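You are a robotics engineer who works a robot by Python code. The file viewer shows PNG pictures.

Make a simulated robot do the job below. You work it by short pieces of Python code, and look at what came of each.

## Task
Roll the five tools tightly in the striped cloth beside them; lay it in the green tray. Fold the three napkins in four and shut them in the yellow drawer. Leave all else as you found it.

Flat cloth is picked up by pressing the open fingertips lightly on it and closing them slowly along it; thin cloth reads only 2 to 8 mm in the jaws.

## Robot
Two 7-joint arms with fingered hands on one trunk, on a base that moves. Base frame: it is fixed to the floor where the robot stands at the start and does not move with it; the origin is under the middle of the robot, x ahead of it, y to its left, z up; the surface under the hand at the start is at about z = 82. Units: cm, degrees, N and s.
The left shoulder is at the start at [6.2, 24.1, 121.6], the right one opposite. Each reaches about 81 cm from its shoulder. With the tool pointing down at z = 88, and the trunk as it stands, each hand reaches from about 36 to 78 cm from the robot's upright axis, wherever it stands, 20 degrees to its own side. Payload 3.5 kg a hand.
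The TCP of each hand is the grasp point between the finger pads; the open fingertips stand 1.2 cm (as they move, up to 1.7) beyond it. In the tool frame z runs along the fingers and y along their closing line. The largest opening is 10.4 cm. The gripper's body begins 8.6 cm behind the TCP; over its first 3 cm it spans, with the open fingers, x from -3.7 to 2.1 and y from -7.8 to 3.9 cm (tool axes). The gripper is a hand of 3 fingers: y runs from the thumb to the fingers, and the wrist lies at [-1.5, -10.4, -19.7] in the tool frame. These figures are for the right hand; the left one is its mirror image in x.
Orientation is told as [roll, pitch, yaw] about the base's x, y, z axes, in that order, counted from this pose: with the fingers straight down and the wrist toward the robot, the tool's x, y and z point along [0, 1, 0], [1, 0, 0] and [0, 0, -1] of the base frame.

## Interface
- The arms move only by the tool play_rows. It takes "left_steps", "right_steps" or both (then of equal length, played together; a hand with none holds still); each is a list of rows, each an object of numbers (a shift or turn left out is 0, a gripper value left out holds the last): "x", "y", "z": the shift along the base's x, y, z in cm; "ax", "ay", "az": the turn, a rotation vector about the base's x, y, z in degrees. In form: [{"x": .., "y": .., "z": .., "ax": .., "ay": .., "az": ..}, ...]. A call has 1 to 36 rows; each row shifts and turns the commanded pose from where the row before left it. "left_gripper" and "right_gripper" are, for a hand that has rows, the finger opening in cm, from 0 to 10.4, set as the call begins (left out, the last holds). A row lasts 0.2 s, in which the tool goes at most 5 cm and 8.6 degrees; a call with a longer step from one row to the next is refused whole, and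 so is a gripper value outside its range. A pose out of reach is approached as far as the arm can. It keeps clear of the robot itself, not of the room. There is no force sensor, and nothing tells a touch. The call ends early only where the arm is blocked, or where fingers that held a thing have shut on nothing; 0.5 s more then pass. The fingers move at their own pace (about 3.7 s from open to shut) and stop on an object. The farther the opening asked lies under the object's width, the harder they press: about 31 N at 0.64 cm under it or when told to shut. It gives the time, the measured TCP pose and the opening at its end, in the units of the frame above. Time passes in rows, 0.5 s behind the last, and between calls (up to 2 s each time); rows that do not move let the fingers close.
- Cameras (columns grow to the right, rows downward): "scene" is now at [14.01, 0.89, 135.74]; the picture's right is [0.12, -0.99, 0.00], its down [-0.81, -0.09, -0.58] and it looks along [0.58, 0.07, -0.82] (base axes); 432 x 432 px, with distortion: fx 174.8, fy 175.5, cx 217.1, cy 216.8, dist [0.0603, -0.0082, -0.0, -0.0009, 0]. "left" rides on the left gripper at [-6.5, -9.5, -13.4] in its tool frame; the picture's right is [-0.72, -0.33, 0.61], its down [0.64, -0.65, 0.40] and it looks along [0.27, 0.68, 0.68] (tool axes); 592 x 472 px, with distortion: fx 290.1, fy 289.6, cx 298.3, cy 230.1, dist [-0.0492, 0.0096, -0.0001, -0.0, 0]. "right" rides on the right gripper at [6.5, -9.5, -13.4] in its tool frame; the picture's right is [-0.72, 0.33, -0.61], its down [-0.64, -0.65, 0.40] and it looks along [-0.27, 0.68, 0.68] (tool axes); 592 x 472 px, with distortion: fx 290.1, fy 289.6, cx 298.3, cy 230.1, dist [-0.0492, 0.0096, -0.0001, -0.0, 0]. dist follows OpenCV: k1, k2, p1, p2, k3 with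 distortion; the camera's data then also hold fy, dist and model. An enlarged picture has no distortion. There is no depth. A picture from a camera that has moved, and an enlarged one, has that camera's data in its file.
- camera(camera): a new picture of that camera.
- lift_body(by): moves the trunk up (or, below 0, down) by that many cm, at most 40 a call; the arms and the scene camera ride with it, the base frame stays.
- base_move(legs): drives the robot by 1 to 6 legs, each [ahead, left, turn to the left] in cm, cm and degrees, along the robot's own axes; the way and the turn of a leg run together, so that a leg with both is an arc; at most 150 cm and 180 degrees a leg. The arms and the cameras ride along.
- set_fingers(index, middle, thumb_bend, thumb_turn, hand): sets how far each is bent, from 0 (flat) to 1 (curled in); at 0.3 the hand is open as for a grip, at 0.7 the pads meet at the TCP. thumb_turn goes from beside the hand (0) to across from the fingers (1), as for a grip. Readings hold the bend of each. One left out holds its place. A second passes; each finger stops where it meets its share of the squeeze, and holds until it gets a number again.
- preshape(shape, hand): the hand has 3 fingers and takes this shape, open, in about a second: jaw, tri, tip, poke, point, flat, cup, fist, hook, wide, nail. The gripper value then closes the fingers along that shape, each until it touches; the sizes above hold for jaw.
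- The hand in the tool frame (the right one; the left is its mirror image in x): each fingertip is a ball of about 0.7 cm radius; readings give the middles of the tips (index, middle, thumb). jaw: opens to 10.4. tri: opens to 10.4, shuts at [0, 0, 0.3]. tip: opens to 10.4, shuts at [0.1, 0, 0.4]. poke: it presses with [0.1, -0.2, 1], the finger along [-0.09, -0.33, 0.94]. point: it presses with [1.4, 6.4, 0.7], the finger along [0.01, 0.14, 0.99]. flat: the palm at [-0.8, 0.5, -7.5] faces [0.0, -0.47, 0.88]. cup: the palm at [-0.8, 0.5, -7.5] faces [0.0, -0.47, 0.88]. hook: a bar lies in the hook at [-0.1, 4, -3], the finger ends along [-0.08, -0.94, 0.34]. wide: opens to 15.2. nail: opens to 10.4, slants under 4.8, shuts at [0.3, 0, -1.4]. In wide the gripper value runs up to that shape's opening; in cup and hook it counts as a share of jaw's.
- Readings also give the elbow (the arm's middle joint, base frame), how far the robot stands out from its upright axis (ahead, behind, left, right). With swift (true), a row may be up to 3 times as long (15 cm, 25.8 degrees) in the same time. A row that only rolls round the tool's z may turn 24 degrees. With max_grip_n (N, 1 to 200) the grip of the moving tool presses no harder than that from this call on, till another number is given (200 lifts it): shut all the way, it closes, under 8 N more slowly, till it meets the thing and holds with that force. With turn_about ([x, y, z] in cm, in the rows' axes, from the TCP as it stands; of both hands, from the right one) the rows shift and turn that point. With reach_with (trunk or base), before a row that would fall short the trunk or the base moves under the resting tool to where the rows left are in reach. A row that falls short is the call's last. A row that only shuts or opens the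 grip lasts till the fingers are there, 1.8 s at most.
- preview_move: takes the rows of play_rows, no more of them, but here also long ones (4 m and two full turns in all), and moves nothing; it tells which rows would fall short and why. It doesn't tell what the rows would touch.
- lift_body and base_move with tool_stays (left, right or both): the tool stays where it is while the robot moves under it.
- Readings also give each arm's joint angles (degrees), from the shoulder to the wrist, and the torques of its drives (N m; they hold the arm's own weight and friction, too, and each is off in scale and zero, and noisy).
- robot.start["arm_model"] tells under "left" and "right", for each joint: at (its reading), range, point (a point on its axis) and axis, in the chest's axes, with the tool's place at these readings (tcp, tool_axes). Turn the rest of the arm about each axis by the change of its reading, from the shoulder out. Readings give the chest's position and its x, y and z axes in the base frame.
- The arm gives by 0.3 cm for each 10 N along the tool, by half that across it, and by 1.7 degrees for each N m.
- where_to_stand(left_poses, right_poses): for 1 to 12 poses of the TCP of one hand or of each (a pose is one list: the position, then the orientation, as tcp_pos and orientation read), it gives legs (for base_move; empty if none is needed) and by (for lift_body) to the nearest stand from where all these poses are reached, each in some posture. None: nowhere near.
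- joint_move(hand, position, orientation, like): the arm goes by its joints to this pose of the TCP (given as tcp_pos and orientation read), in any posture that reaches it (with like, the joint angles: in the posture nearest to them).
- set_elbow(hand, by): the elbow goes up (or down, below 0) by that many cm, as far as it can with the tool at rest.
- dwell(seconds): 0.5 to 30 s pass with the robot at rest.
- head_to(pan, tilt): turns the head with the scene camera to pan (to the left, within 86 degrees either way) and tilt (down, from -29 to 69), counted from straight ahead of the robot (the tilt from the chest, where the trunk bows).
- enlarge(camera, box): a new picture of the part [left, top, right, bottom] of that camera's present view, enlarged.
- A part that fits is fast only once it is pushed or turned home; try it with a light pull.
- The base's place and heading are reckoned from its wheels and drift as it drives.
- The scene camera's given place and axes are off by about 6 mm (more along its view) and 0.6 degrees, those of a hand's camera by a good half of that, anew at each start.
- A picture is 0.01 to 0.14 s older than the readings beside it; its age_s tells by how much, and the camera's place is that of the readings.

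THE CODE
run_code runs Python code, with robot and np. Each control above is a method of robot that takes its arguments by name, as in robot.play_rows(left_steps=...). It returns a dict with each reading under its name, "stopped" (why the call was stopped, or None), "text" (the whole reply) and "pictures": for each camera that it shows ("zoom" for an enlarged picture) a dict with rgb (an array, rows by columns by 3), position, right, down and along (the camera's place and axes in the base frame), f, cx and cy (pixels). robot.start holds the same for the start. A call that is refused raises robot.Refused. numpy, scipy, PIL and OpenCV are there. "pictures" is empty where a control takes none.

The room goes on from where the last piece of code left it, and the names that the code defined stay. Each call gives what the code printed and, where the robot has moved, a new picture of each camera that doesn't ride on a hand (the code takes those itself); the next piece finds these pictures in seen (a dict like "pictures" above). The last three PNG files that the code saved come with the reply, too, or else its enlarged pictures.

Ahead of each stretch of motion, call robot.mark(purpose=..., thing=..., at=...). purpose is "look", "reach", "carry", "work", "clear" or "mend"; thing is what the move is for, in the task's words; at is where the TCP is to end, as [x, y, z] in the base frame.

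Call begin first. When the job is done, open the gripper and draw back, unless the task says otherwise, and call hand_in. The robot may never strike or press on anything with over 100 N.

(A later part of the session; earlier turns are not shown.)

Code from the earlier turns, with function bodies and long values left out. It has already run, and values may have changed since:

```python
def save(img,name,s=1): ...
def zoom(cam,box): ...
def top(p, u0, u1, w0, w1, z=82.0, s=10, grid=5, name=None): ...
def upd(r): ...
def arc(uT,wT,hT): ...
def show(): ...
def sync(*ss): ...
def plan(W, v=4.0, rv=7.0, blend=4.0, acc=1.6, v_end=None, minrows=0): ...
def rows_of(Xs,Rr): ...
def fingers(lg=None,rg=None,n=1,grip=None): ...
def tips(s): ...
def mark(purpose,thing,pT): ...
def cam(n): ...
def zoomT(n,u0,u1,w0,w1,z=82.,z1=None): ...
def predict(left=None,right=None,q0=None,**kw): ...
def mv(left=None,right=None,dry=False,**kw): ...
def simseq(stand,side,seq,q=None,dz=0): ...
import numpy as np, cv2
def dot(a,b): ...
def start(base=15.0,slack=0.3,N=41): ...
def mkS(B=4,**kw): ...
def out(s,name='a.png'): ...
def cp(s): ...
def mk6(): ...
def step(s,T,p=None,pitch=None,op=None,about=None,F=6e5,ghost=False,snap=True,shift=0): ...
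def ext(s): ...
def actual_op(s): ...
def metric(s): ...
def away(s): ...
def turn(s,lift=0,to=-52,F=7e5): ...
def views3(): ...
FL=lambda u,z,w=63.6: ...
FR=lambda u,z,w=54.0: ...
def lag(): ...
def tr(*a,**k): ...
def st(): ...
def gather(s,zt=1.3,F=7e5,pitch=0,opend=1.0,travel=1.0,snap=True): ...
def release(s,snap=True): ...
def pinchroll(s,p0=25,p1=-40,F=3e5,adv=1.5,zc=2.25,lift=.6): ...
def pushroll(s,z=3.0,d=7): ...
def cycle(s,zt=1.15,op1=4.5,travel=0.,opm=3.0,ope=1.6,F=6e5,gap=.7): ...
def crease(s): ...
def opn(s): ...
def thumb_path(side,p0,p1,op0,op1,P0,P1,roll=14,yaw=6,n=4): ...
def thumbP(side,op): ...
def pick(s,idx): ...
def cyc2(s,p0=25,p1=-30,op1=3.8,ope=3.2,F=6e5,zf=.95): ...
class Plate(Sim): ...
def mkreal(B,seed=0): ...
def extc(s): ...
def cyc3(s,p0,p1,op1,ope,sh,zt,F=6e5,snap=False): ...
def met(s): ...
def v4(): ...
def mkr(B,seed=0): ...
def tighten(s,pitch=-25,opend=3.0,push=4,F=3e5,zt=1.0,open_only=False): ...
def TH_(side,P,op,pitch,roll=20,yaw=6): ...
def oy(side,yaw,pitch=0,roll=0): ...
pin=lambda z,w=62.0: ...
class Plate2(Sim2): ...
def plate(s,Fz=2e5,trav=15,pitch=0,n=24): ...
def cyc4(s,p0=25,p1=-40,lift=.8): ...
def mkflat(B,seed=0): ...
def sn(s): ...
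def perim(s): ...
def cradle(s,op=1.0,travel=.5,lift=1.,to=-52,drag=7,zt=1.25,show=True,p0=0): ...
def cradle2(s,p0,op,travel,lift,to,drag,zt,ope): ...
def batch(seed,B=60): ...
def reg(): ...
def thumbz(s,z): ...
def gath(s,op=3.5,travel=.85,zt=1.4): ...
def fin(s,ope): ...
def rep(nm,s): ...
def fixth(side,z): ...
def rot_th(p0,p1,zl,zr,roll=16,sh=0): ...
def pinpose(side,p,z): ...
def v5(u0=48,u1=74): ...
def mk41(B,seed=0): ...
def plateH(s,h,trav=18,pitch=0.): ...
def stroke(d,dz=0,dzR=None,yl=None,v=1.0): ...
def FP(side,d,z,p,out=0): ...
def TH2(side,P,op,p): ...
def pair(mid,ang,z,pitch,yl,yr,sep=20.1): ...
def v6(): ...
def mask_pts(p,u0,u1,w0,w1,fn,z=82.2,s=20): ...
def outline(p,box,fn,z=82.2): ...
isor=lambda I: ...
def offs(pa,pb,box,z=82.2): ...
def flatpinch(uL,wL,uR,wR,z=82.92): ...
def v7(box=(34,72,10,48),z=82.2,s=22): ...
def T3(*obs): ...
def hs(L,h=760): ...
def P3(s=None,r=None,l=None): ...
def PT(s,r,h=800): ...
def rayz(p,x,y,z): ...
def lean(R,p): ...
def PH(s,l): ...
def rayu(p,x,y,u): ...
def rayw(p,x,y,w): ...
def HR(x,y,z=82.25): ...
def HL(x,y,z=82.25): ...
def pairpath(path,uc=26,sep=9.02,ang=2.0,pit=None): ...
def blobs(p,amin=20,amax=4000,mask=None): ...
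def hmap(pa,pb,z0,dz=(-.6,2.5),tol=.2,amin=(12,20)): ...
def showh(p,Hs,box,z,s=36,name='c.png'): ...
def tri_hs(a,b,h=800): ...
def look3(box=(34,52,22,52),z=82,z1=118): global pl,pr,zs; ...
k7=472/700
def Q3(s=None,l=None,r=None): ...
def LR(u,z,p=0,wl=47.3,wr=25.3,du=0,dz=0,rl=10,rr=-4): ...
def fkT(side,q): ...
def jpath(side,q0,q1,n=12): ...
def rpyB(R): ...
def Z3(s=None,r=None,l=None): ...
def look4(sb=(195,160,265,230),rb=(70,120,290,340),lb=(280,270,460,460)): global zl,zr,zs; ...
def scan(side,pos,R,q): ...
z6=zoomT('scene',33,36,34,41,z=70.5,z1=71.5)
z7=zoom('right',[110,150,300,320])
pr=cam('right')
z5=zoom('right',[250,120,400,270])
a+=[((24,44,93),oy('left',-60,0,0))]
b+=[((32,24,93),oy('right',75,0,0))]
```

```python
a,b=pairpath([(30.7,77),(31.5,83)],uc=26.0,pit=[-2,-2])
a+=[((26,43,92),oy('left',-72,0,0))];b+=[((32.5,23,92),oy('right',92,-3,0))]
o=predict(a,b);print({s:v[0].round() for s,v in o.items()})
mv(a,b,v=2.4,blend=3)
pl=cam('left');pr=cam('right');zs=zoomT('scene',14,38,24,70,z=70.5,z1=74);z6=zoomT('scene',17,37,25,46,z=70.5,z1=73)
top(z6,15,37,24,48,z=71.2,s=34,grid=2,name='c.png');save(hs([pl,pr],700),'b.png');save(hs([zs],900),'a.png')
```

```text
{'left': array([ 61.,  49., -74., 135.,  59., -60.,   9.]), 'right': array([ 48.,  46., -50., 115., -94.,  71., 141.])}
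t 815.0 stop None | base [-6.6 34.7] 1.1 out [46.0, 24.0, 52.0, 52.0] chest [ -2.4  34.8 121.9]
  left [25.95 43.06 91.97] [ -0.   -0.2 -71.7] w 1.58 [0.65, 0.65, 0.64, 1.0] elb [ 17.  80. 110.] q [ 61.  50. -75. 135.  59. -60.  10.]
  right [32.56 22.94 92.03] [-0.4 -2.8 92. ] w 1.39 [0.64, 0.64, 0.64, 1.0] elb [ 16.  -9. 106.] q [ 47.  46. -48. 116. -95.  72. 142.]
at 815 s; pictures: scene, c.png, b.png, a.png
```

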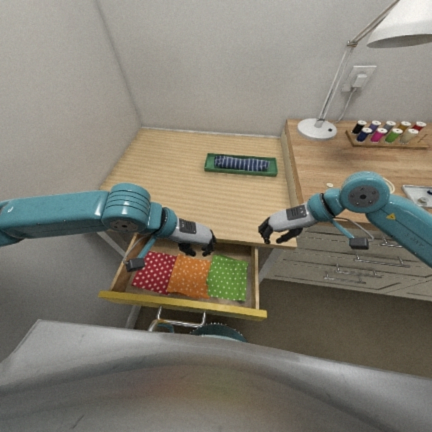

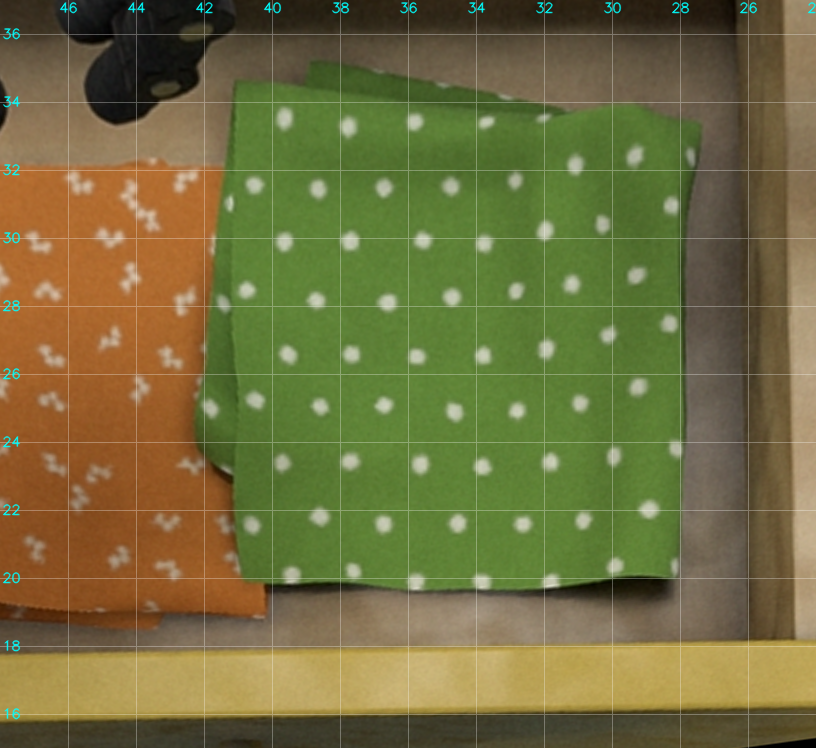

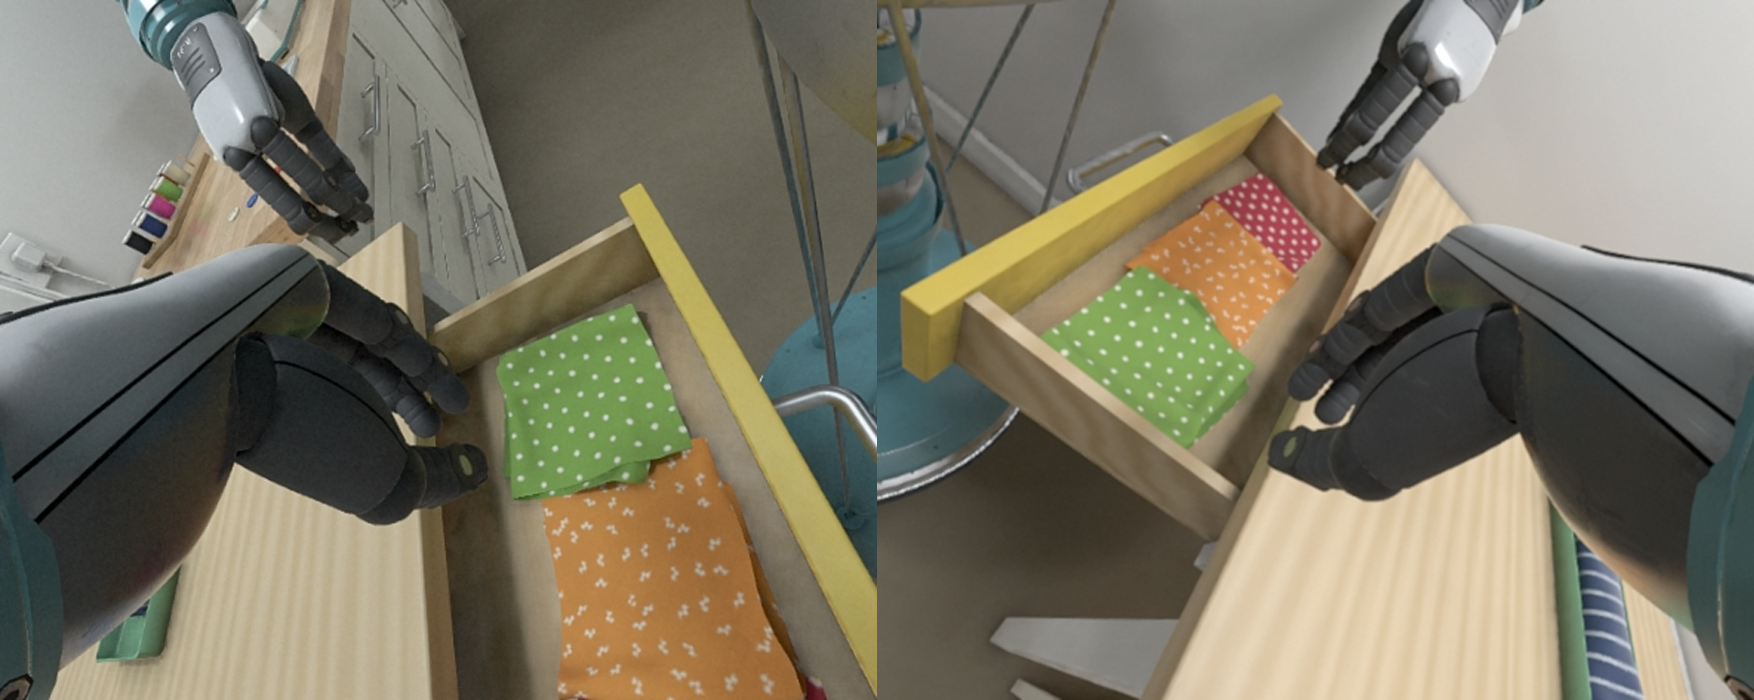

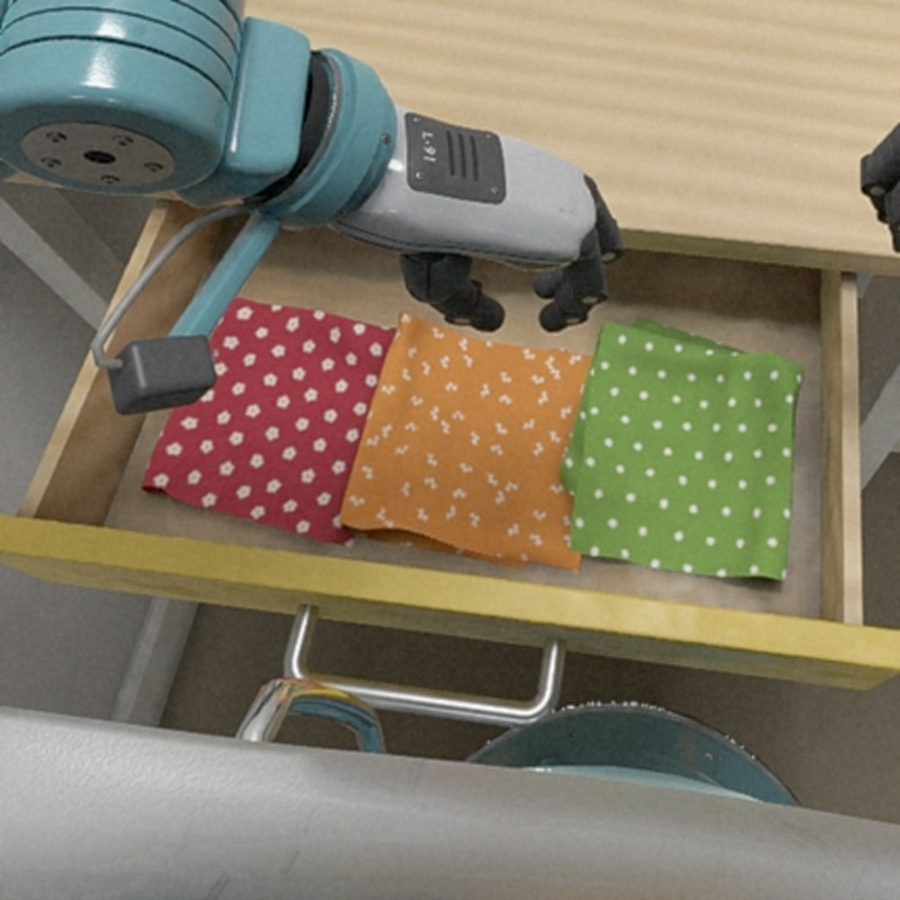

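```python
zl=zoom('left',[320,190,490,350]);zr=zoom('right',[95,100,315,310]);zs=z6
save(hs([zs,zr],800),'m.png');save(hs([zl],800),'n.png')
```

```text
at 815 s; pictures: m.png, n.png
```

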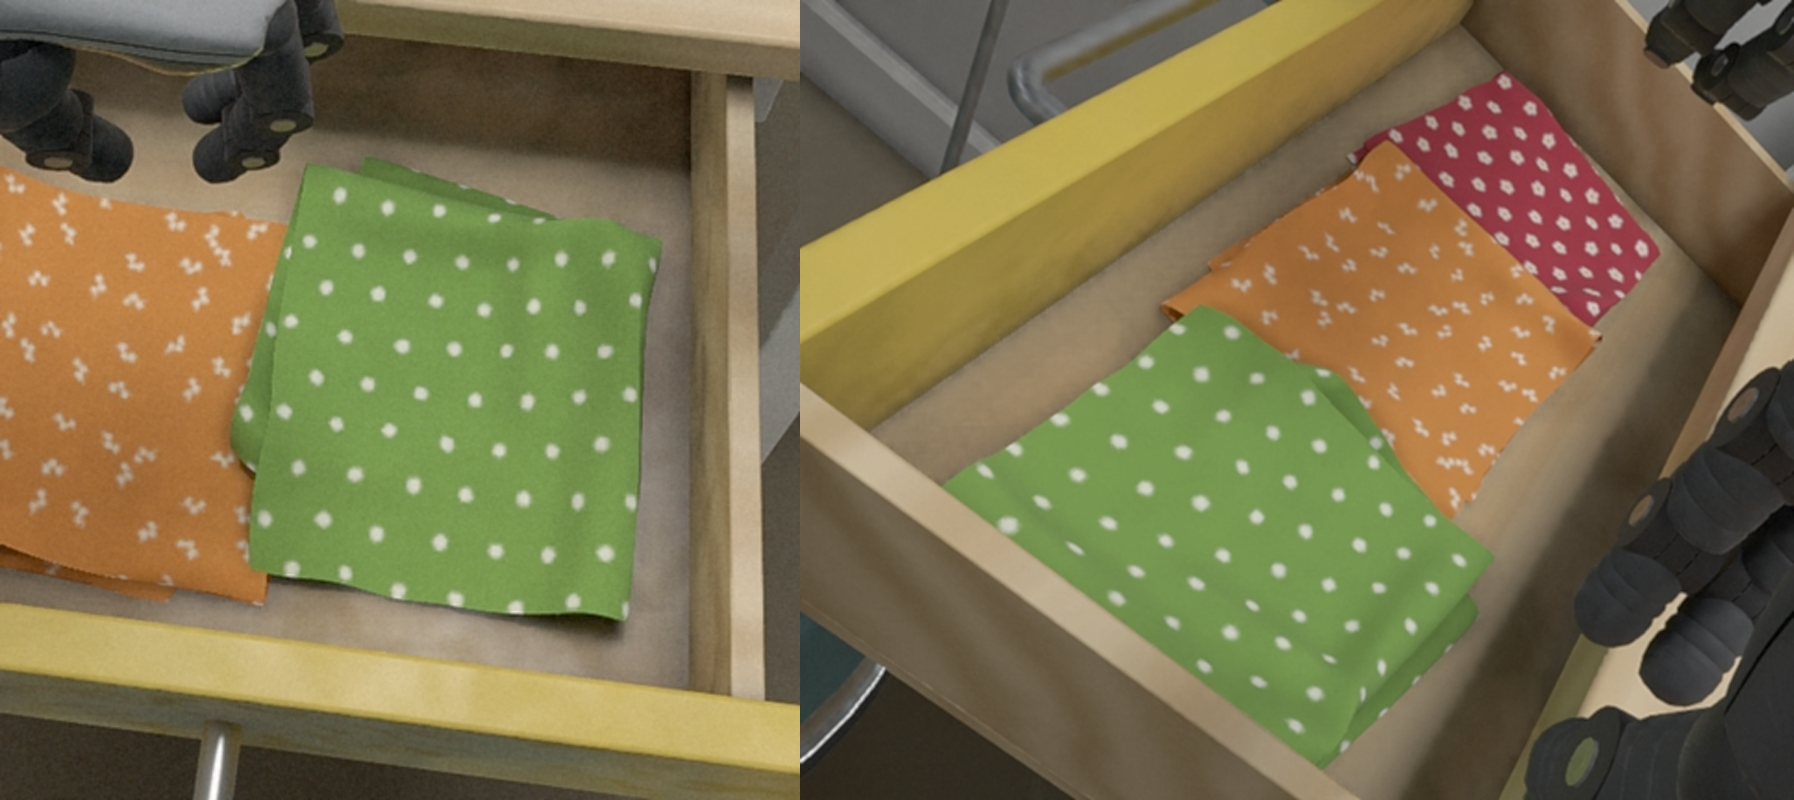

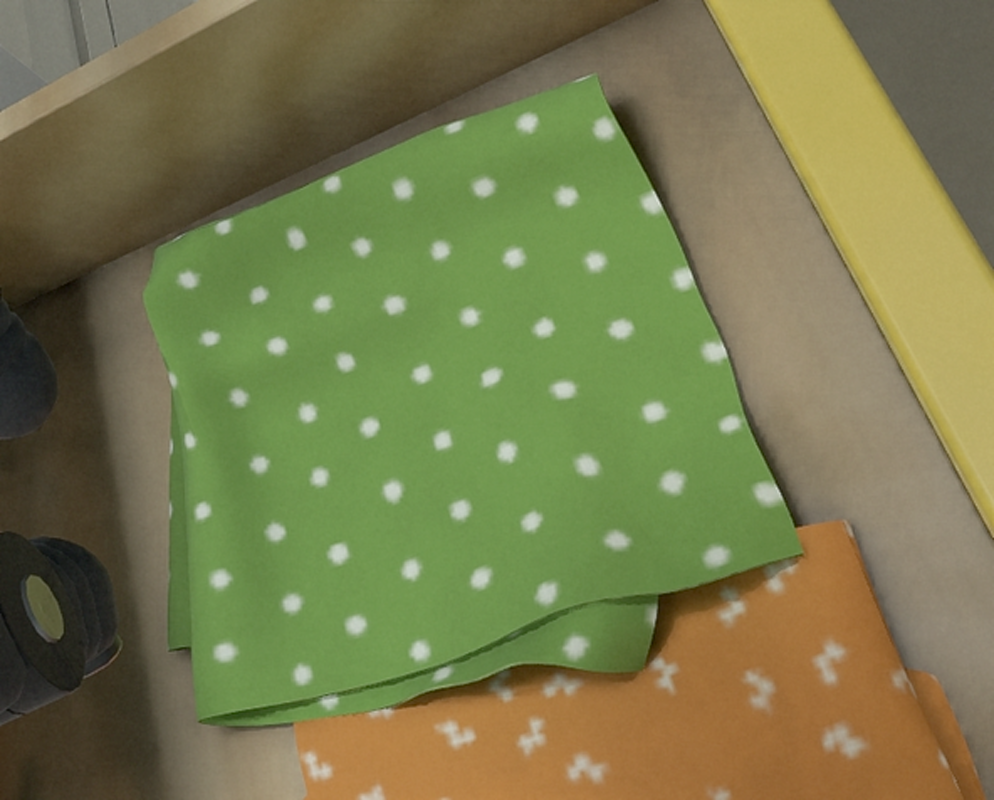

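```python
for nm,s,r,l in [('near hem',(251,568),(1205,306),(802,553)),('far hem',(305,165),(1494,557),(198,720)),('near fold',(626,620),None,(596,75)),('far fold',(661,242),None,(157,246)),('bottom far',(365,157),(1477,612),(168,650)),('dot',(548,555),(1042,502),(566,196)),('dot2',(608,258),(1314,693),(188,279)),('tuck',(246,412),(1322,372),(577,647))]:
    print(nm,Z3(s,r,l))
ps=cam('scene');zh=zoomT('scene',6,20,22,72,z=70,z1=80);save(hs([zh],1000),'m.png')
```

```text
near hem (array([19.8, 40.7, 71.6]), array([0.04, 0.14, 0.09]))
far hem (array([34.4, 41. , 71.6]), array([0.13, 0.21, 0.19]))
near fold (array([19.8, 28.2, 72.3]), array([0.01, 0.01]))
far fold (array([32.8, 27.5, 72.5]), array([0., 0.]))
bottom far (array([35.2, 38.8, 70.9]), array([0.1 , 0.26, 0.2 ]))
dot (array([21.5, 30.7, 71.5]), array([0.17, 0.27, 0.12]))
dot2 (array([31.3, 29.8, 73.9]), array([0.2 , 0.12, 0.15]))
tuck (array([24.6, 41.6, 72.3]), array([0.15, 0.28, 0.14]))
at 815 s; pictures: m.png
```

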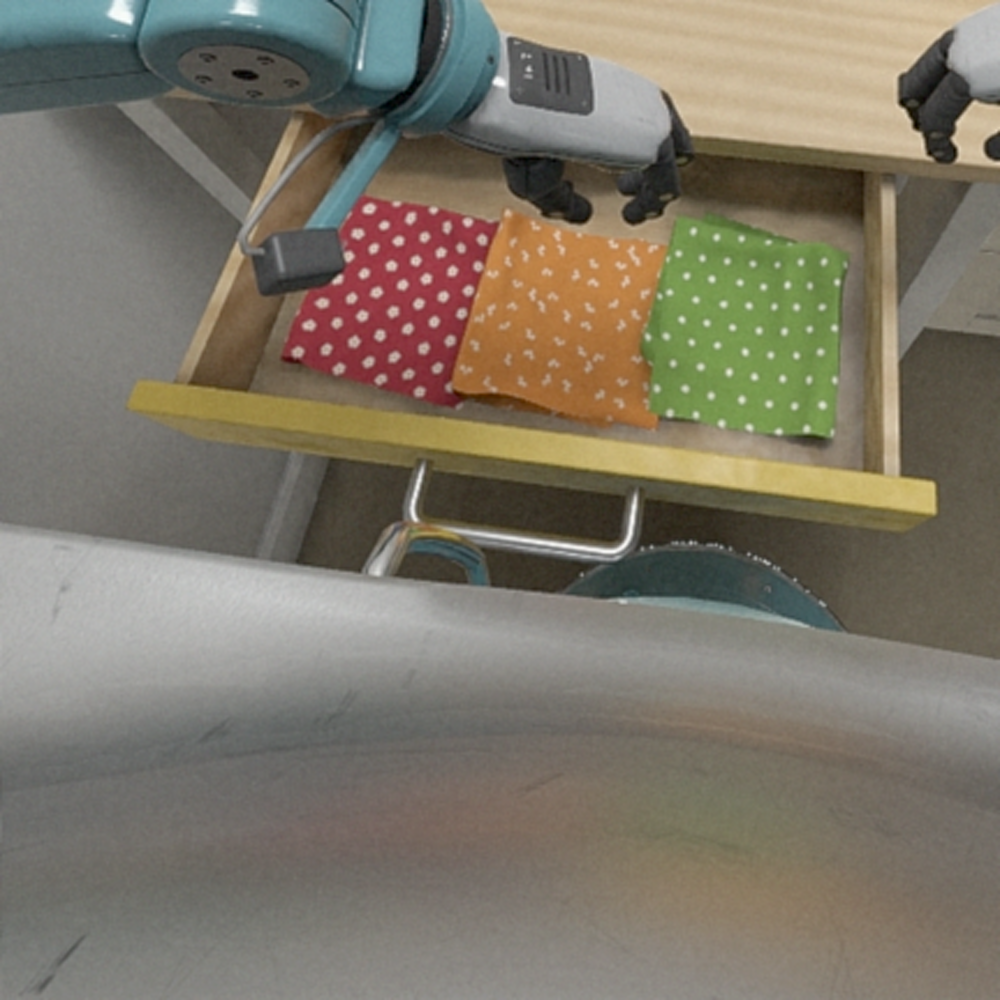

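```python
for s,l in [((608,258),(188,279)),((561,259),(209,338)),((513,264),(239,397)),((462,263),(259,465)),((409,256),(275,532)),((580,307),(259,295)),((533,306),(277,346)),((636,299),(223,227)),((605,351),(296,238)),((552,351),(322,303)),((579,396),(361,246)),((629,394),(332,184)),((601,443),(402,188)),((578,500),(483,187)),((605,553),(527,122)),((573,601),(603,128)),((475,400),(421,373)),((389,430),(507,451)),((284,411),(547,592)),((439,210),(202,511)),((543,219),(172,380))]:
    print(s,*Z3(s,None,l))
```

```text
(608, 258) [31.6 29.5 73.2] [0.01 0.01]
(561, 259) [31.7 31.2 72.5] [0.04 0.04]
(513, 264) [31.5 32.9 71.8] [0.01 0.01]
(462, 263) [31.5 34.7 71.3] [0.06 0.06]
(409, 256) [31.4 36.7 71.4] [0.03 0.03]
(580, 307) [30.  30.3 72.2] [0.01 0.01]
(533, 306) [29.9 32.  72.2] [0.02 0.02]
(636, 299) [30.2 28.5 73.3] [0.01 0.01]
(605, 351) [28.4 29.4 72.7] [0.01 0.01]
(552, 351) [28.4 31.2 72. ] [0.02 0.02]
(579, 396) [26.9 30.2 72.3] [0.01 0.01]
(629, 394) [26.9 28.6 73.2] [0.01 0.01]
(601, 443) [25.2 29.4 72.9] [0.01 0.01]
(578, 500) [23.3 30.  72.3] [0. 0.]
(605, 553) [21.6 29.1 72.9] [0.01 0.01]
(573, 601) [20.1 30.  72.7] [0.01 0.01]
(475, 400) [26.6 33.8 71.1] [0.03 0.03]
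(389, 430) [25.  36.7 71.6] [0.02 0.02]
(284, 411) [24.9 40.4 72.4] [0.02 0.02]
(439, 210) [33.1 35.8 72.1] [0.03 0.03]
(543, 219) [33.1 31.9 72.4] [0.01 0.01]
at 815 s; pictures: none, as the robot has not moved
```

```python
RP=oy('left',2,-1,0)
sl=[((26.5,37,90),oy('left',-25,0,0)),((26.6,29.7,82),RP),((26.6,29.7,75.5),RP)]
sr=[((32,13,95),oy('right',92,-4,0)),((31,8,97),oy('right',92,-5,0)),((31,7,97),oy('right',92,-5,0))]
r=mv(sl,sr,dry=True)
```

```text
left q [ 36.   5. -88.  99.  -9. -94.  88.] elb end [14. 59. 95.] max w 80.3 min z 95.2 err 0.0
right q [ 38.  73. -33. 113. -67.  74. 116.] elb end [  8. -17. 114.] max w -9.1 min z 105.8 err 0.0
15 rows: every row is in reach
left fingertips at the last pose, as now bent (base frame): [[39.6, 8.1, 75.1], [40.5, 9.5, 75.1], [37.5, 10.1, 75.1]]
right fingertips at the last pose, as now bent (base frame): [[29.7, -10.5, 96.7], [31.2, -11.4, 96.7], [28.7, -13.2, 96.6]]
at 815 s; pictures: scene
```

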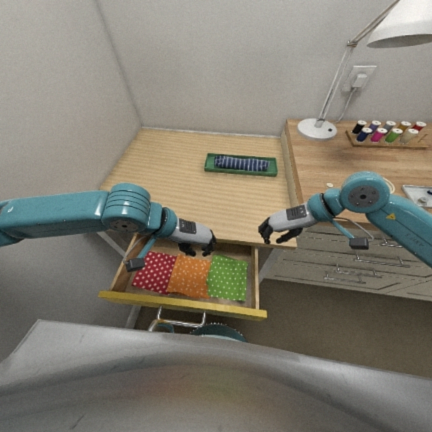

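```python
mark('work','green napkin',(26.6,29.7,71.9))
mv(sl,sr,lg=7,v=3,quiet=True);print(tips('left').round(2))
mv(left=[((26.6,29.7,72.0),RP)],v=1,hold=2);print(tips('left').round(2),lag())
z6=zoomT('scene',17,37,25,46,z=70.5,z1=73);save(hs([z6,cam('left')],800),'m.png')
```

```text
[[30.75 29.35 75.14]
 [30.69 30.98 75.13]
 [22.25 29.59 75.07]]
t 820.5 stop None | base [-6.6 34.7] 1.1 out [43.0, 24.0, 30.0, 60.0] chest [ -2.4  34.8 121.9]
  left [26.55 29.75 71.99] [-0.2 -1.3  2.3] w 6.91 [0.43, 0.43, 0.43, 0.99] elb [13. 59. 95.] q [ 34.   4. -90.  92. -11. -88.  91.]
  right [31.01  6.99 96.98] [-0.4 -4.5 91.9] w 1.39 [0.64, 0.64, 0.64, 1.0] elb [  8. -18. 114.] q [ 38.  73. -33. 113. -67.  74. 117.]
[[30.8  29.32 71.67]
 [30.73 30.95 71.66]
 [22.3  29.56 71.6 ]] [-0.01, -0.02]
at 821 s; pictures: scene, m.png
```

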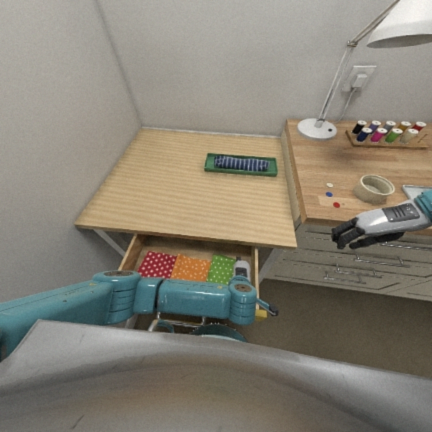

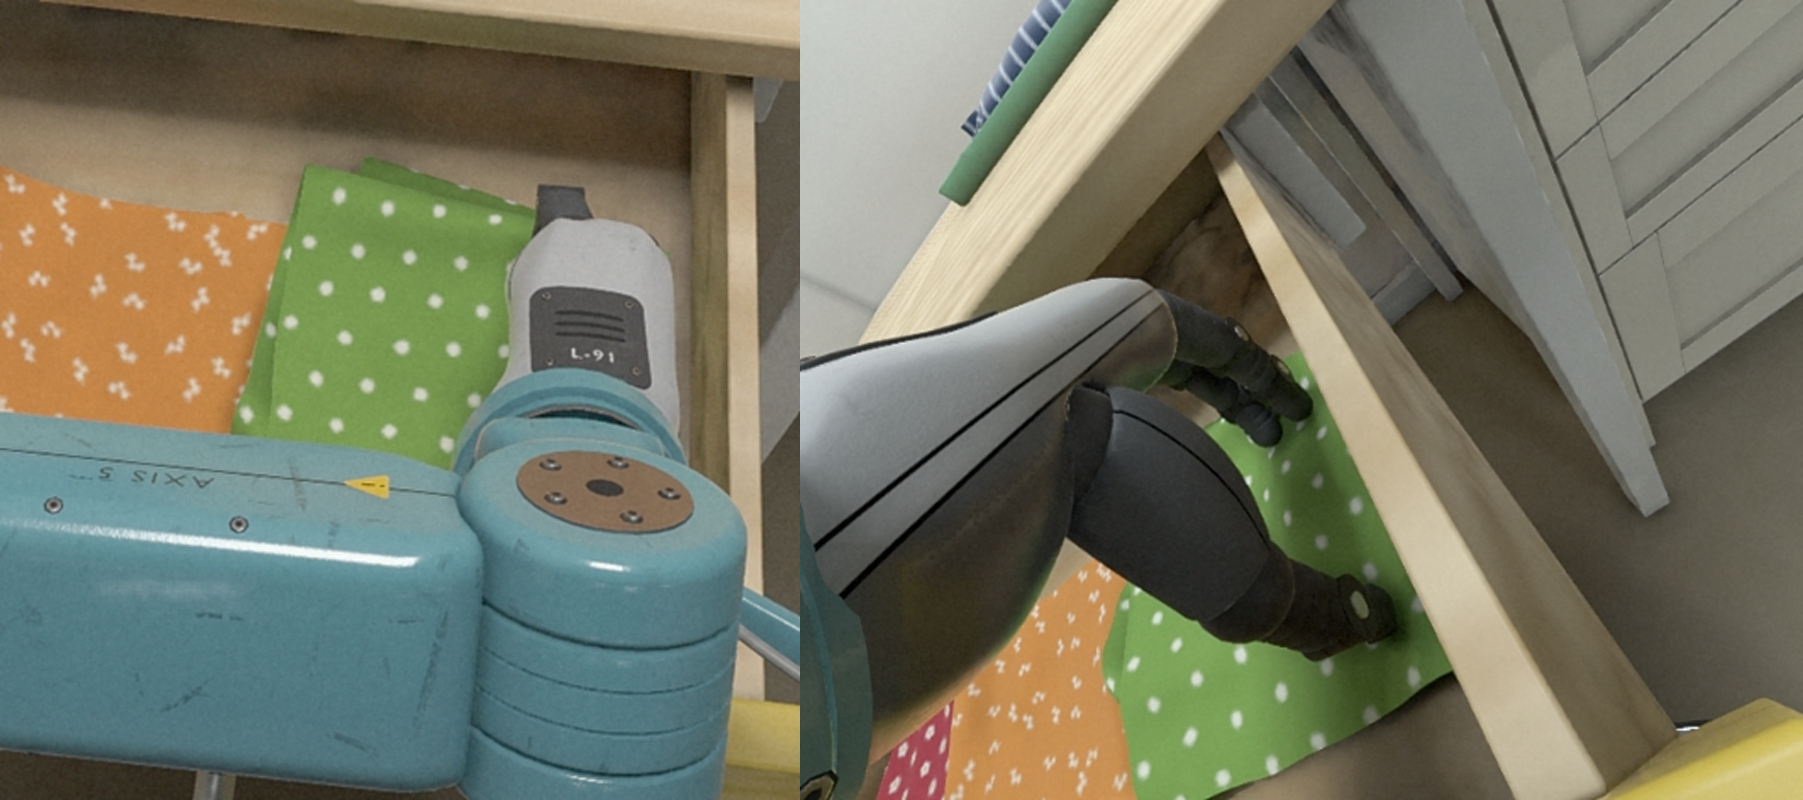

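```python
mv(left=[((26.6,29.7,71.6),RP)],v=.4,hold=2,quiet=True);print(lag())
mark('clear','green napkin',(24,47,92))
sl=[((26.6,30,80),RP),((26,36,89),oy('left',-15,0,0)),((26,47,92),oy('left',-25,0,0))]
o=predict(sl);print(o['left'][0].round(),o['left'][1][:,1].max(),o['left'][1][:,3].max())
```

```text
[0.13, -0.02]
[ 47.  49. -69. 144.  25. -87.  59.] 80.00930831378065 3.1636662278084993
at 822 s; pictures: scene
```

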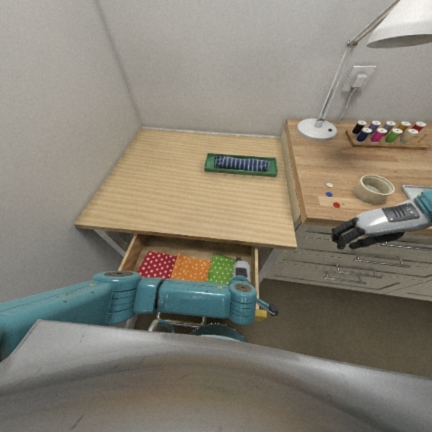

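```python
sl=[((26.6,30,80),RP),((29,44,88),oy('left',0,0,0))]
o=predict(sl);print(o['left'][0].round(),o['left'][1][:,1].max(),o['left'][1][:,3].max())
mark('clear','green napkin',(29,44,88))
mv(left=sl,v=3.2,lg=4)
zs=zoomT('scene',17,37,25,46,z=70.5,z1=73);zl=cam('left');save(hs([zs,zl],800),'m.png')
leg=arc(-23,35.5,1.5);print(leg)
simseq((-23,35.5,1.5),'left',[((7.5,47,80),oy('left',2,-15)),((8,47,73),oy('left',2,-18)),((31,47.8,73),oy('left',2,-18))]);
```

```text
[  43.   31.  -73.  135.    8. -105.   77.] 72.30034398723566 0.019167086653942633
t 824.1 stop None | base [-6.6 34.7] 1.1 out [43.0, 24.0, 44.0, 60.0] chest [ -2.4  34.8 121.9]
  left [28.92 44.08 88.03] [-0.  -0.4  0.1] w 4.0 [0.55, 0.55, 0.55, 1.0] elb [ 15.  72. 100.] q [  42.   31.  -72.  136.    7. -105.   76.]
  right [31.01  6.99 96.98] [-0.4 -4.5 91.9] w 1.39 [0.64, 0.64, 0.64, 1.0] elb [  8. -18. 114.] q [ 38.  73. -33. 113. -67.  74. 117.]
[-16.33, 1.2, 0.4]
   l [ 8. 47. 80.] [ 29.  37. -92. 131. -31. -94.  90.] err 0.0 elbT [-8. 76. 98.] elb robot [16. 40. 98.] wrist robot [16. 12. 96.]
   l [ 8 47 73] [ 26.  35. -95. 114. -38. -85. 100.] err 0.0 elbT [-9. 75. 97.] elb robot [15. 39. 97.] wrist robot [15. 12. 89.]
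   l [31. 48. 73.] [ 47.  25. -84.  82. -15. -57.  93.] err 0.0 elbT [  1.  70. 100.] elb robot [ 25.  34. 100.] wrist robot [38. 12. 89.]
at 824 s; pictures: scene, m.png
```

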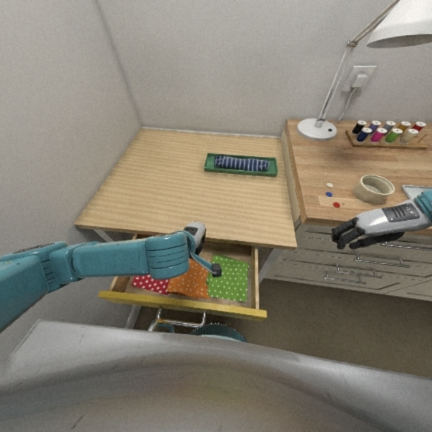

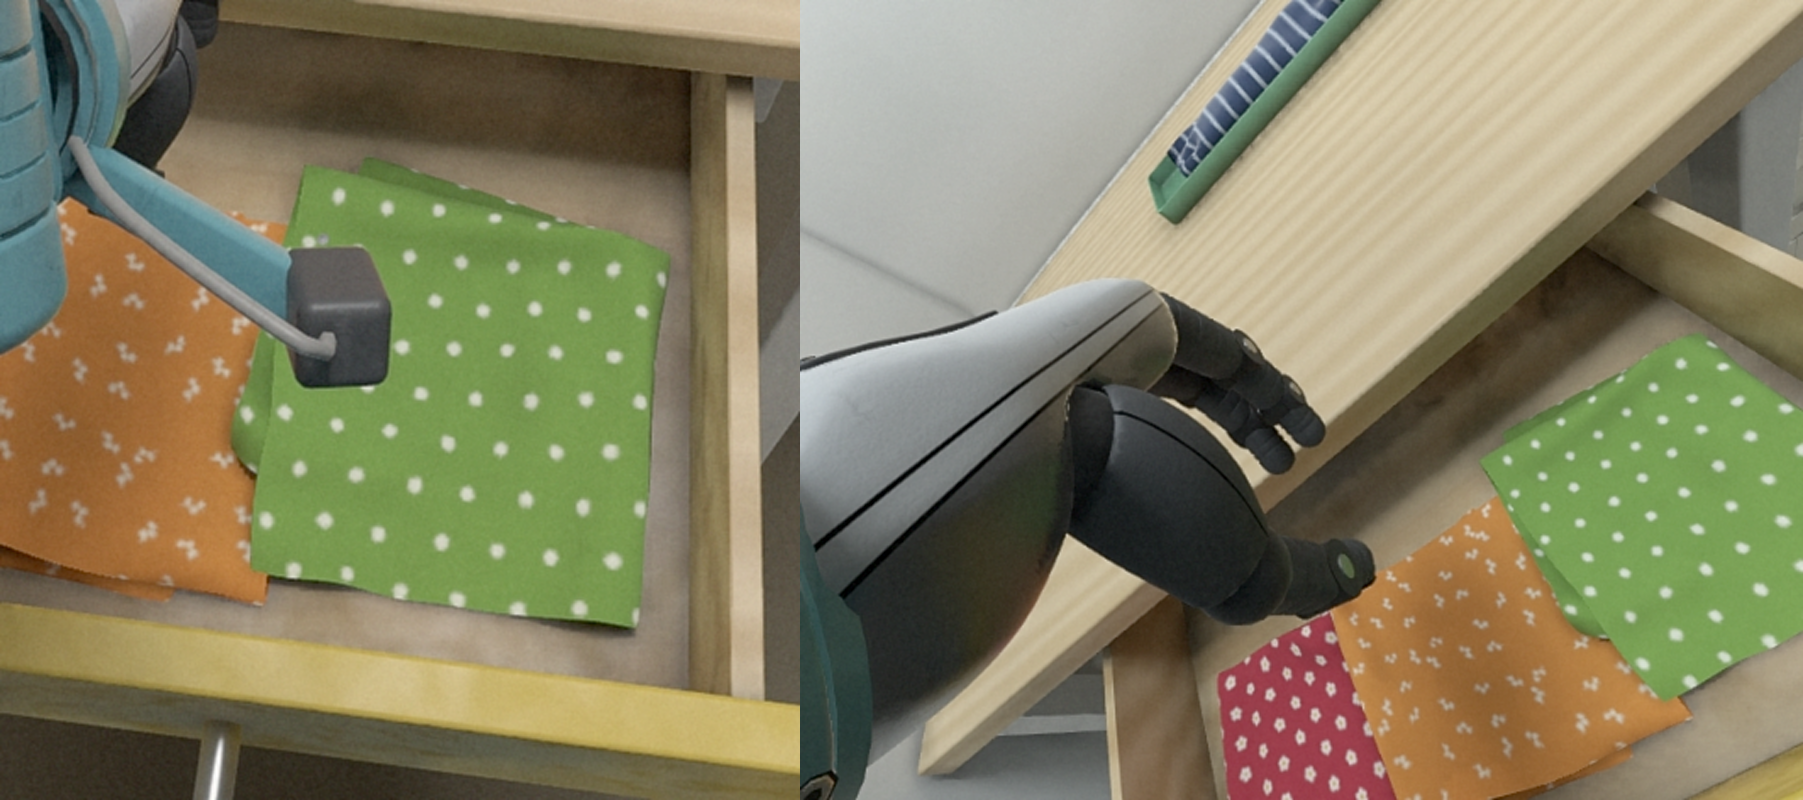

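```python
mark('reach','yellow drawer',(12.6,45,88))
r=upd(robot.base_move(legs=[leg]));print(r['stopped']);sync();show()
zs=zoomT('scene',4,40,22,72,z=70,z1=80);zl=cam('left');save(hs([zs,zl],800),'m.png')
```

```text
None
t 825.8 stop None | base [-22.9  35.3] 1.6 out [43.0, 24.0, 44.0, 60.0] chest [-18.6  35.7 121.9]
  left [12.65 45.23 88.03] [ 0.  -0.4  0.6] w 3.98 [0.55, 0.55, 0.55, 1.0] elb [ -1.  73. 100.] q [  42.   31.  -72.  136.    7. -105.   76.]
  right [15.09  8.14 97.06] [-0.4 -4.4 92.4] w 1.39 [0.64, 0.64, 0.64, 1.0] elb [ -8. -17. 114.] q [ 38.  73. -33. 113. -67.  74. 117.]
at 826 s; pictures: scene, m.png
```

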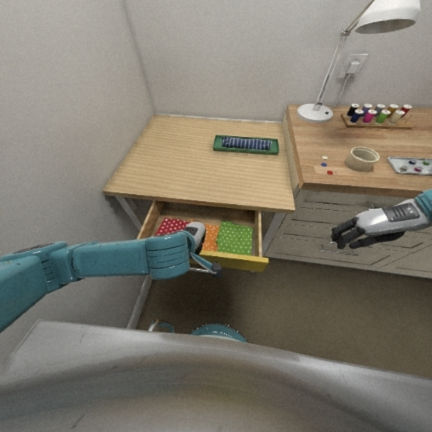

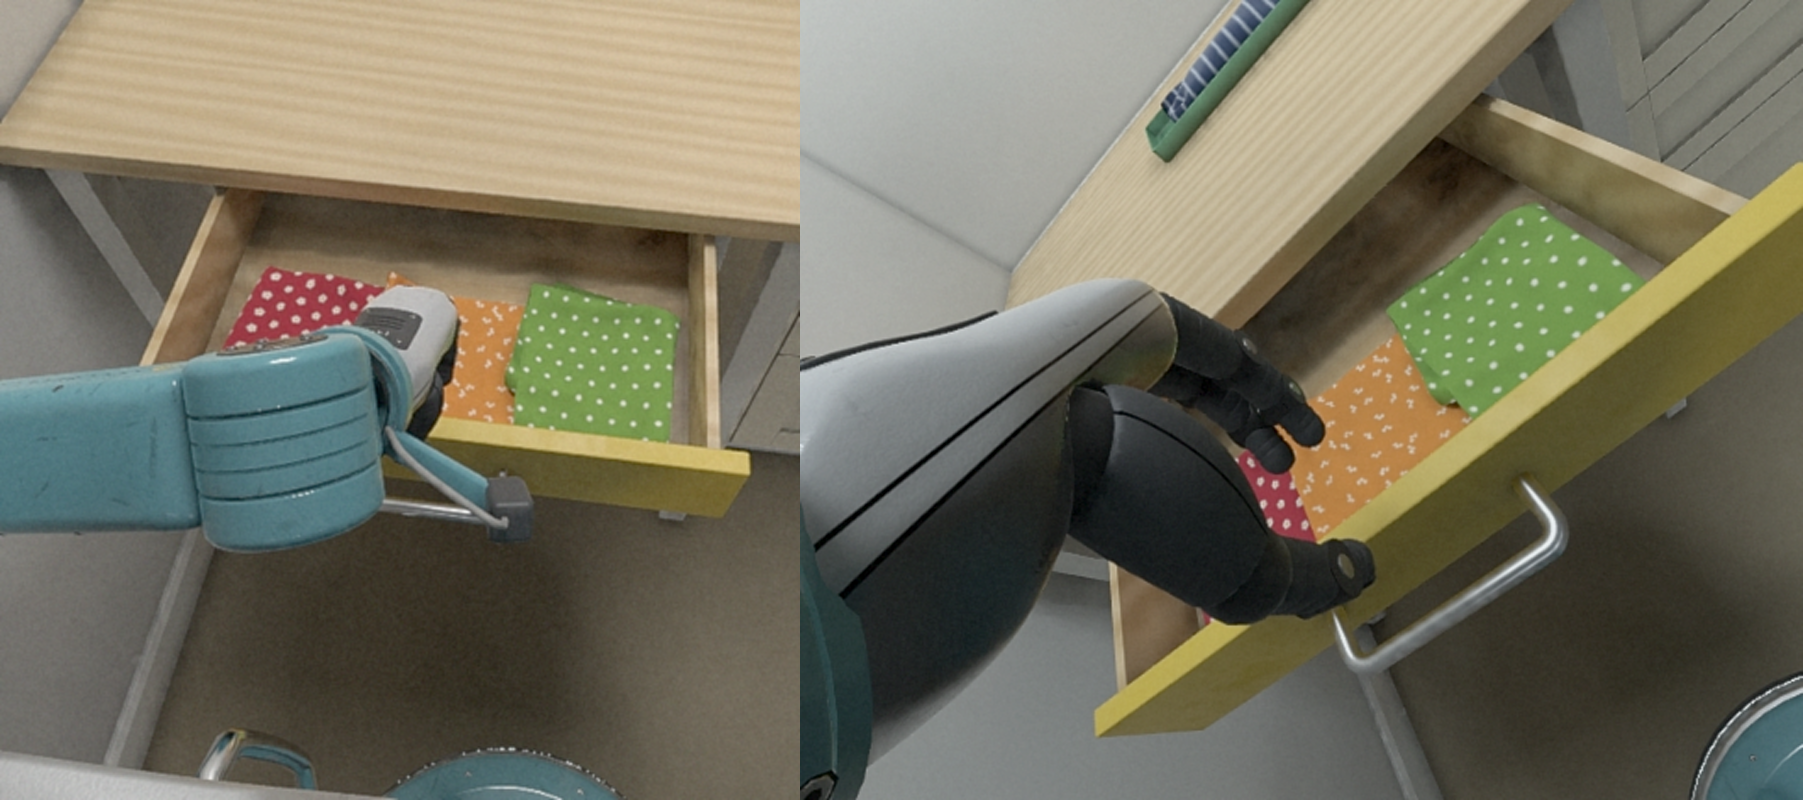

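```python
sync(); show()
```

```text
t 825.8 stop None | base [-22.9  35.3] 1.6 out [43.0, 24.0, 44.0, 60.0] chest [-18.6  35.7 121.9]
  left [12.65 45.23 88.03] [ 0.  -0.4  0.6] w 3.98 [0.55, 0.55, 0.55, 1.0] elb [ -1.  73. 100.] q [  42.   31.  -72.  136.    7. -105.   76.]
  right [15.09  8.14 97.06] [-0.4 -4.4 92.4] w 1.39 [0.64, 0.64, 0.64, 1.0] elb [ -8. -17. 114.] q [ 38.  73. -33. 113. -67.  74. 117.]
at 826 s; pictures: none, as the robot has not moved
```

```python
ps=cam('scene'); pl=cam('left')
zs=zoomT('scene',2,45,20,75,z=72,z1=84)
save(hs([ps,pl],700),'a.png')
save(hs([zs],900),'b.png')
```

```text
at 826 s; pictures: a.png, b.png
```

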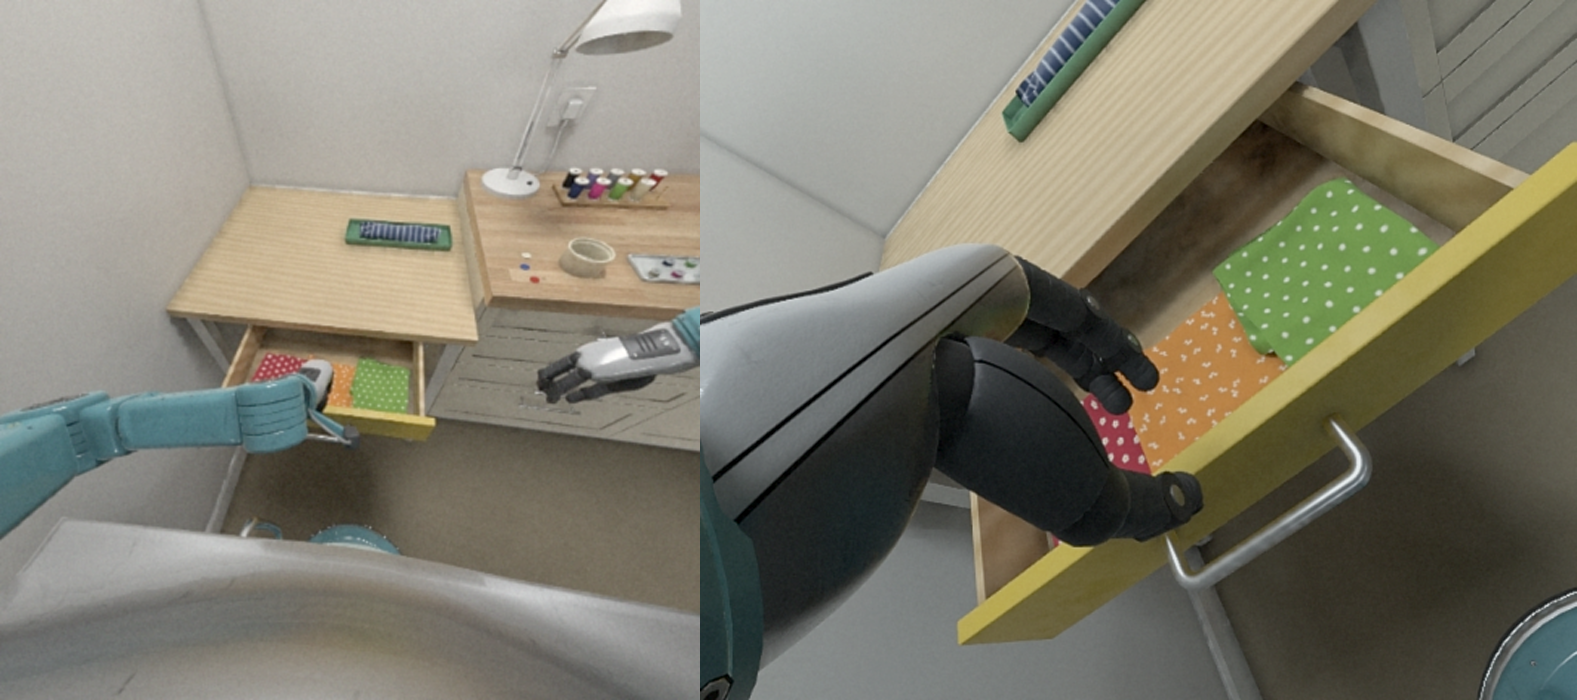

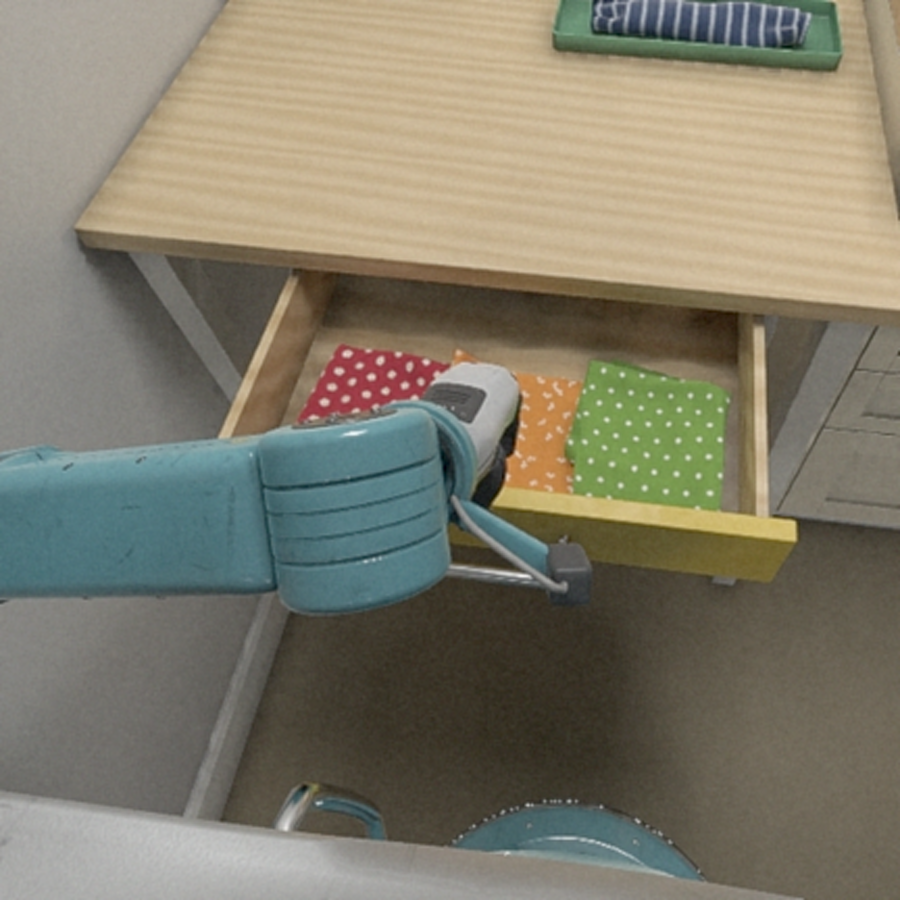

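```python
s=700/472
for nm,(x,y) in dict(bendR=(1366,476),bendL=(1190,584),postR=(1332,422),barmid=(1280,530)).items():
    print(nm,rayz(pl,(x-700)/s,y/s,74.2))
for nm,(x,y) in dict(topOuterL=(959,644),topInnerL=(958,623),topOuterR=(1576,183),topInnerR=(1576,142)).items():
    print(nm,rayz(pl,(x-700)/s,y/s,79))
k=zs['rgb'].shape[0]/900
for nm,(x,y,z) in dict(bar=(490,573,74.2),topR=(795,540,79),topRi=(793,520,79),edgeL=(76,228,82.05),edgeR=(899,303,82.05),edgeM=(500,268,82.05)).items():
    print(nm,rayz(zs,x*k,y*k,z))
print(tips('left').round(1))
R1=oy('left',2,-15); R2=oy('left',2,-18)
print(R2.round(2))
mv(left=[([7.0,47,81],R1),([7.0,47,73.2],R2),([30,47.8,73.2],R2)],dry=True)
```

```text
bendR [10.5 40.9 74.2]
bendL [10.7 54.1 74.2]
postR [14.2 40.5 74.2]
barmid [10.6 46.9 74.2]
topOuterL [14.2 72.2 79. ]
topInnerL [15.7 72.3 79. ]
topOuterR [14.7 24.5 79. ]
topInnerR [16.4 22.7 79. ]
bar [10.9 46.3 74.2]
topR [15.1 23.1 79. ]
topRi [16.7 23.2 79. ]
edgeL [35.2 90.7 82. ]
edgeR [37.1 14.2 82. ]
edgeM [36.1 49.9 82. ]
[[15.3 44.6 87.7]
 [15.3 46.4 87.6]
 [ 9.9 45.2 87.7]]
[[-0.03  0.95  0.31]
 [ 1.    0.03  0.01]
 [ 0.    0.31 -0.95]]
left q [ 46.  26. -84.  85. -15. -59.  93.] elb end [  1.  71. 100.] max w 75.8 min z 96.9 err 0.0
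12 rows: left hand would fall short: row 3 (row 3: the arm would meet the robot's body; short by 1.4 cm and 2.0 degrees; another posture of the arm reaches the last pose; with reach_with the robot looks for a place from which the rows are in reach)
left fingertips at the last pose, as now bent (base frame): [[53.9, 20.2, 73.6], [54.8, 21.6, 73.6], [49.8, 23.5, 72.0]]
at 826 s; pictures: scene
```

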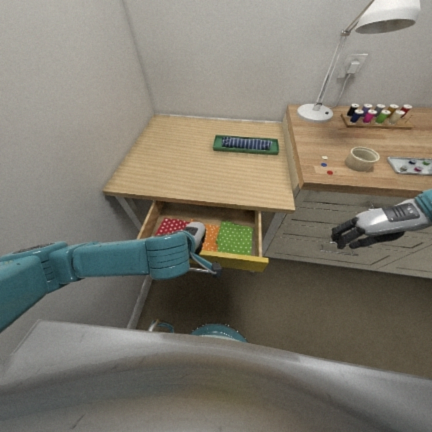

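```python
def prev(W,v=2.5):
    pl_=plan({'left':W},v=v); rows=rows_of(*pl_['left'])
    if len(rows)>36:
        idx=np.linspace(0,len(pl_['left'][0])-1,36).round().astype(int); rows=rows_of(pl_['left'][0][idx],pl_['left'][1][idx])
    r=robot.preview_move(left_steps=rows); print(len(rows),r['text'][:260].replace('\n',' | '))
for yaw,pit in((2,-3),(-10,-5),(-20,-8),(-25,-12)):
    R1=oy('left',yaw,pit); R2=oy('left',yaw,-16)
    W=[([7.3,47,81],R1),([7.0,47,73.2],R1),([31,47.8,73.2],R2)]
    print(yaw,pit); prev(W)
    q,E=predict(left=W)['left']; print('  q',q.round(),'maxw',E[:,1].max().round(1))
```

```text
2 -3
17 every row is in reach | left fingertips at the last pose, as now bent (base frame): [[54.7, 19.6, 73.5], [55.7, 21.0, 73.5], [50.6, 23.0, 72.1]]
  q [ 45.  24. -79.  83. -12. -57.  87.] maxw 75.9
-10 -5
17 every row is in reach | left fingertips at the last pose, as now bent (base frame): [[54.3, 19.2, 73.5], [55.5, 20.4, 73.5], [50.9, 23.4, 72.1]]
  q [ 46.  29. -81.  84. -10. -44.  81.] maxw 78.3
-20 -8
17 every row is in reach | left fingertips at the last pose, as now bent (base frame): [[53.8, 19.0, 73.5], [55.2, 20.0, 73.5], [51.3, 23.7, 72.1]]
  q [ 49.  32. -83.  82.  -6. -33.  75.] maxw 80.2
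-25 -12
18 every row is in reach | left fingertips at the last pose, as now bent (base frame): [[53.6, 18.9, 73.5], [55.1, 19.8, 73.5], [51.5, 23.8, 72.1]]
  q [ 52.  33. -87.  81.  -4. -28.  74.] maxw 81.3
at 826 s; pictures: scene
```

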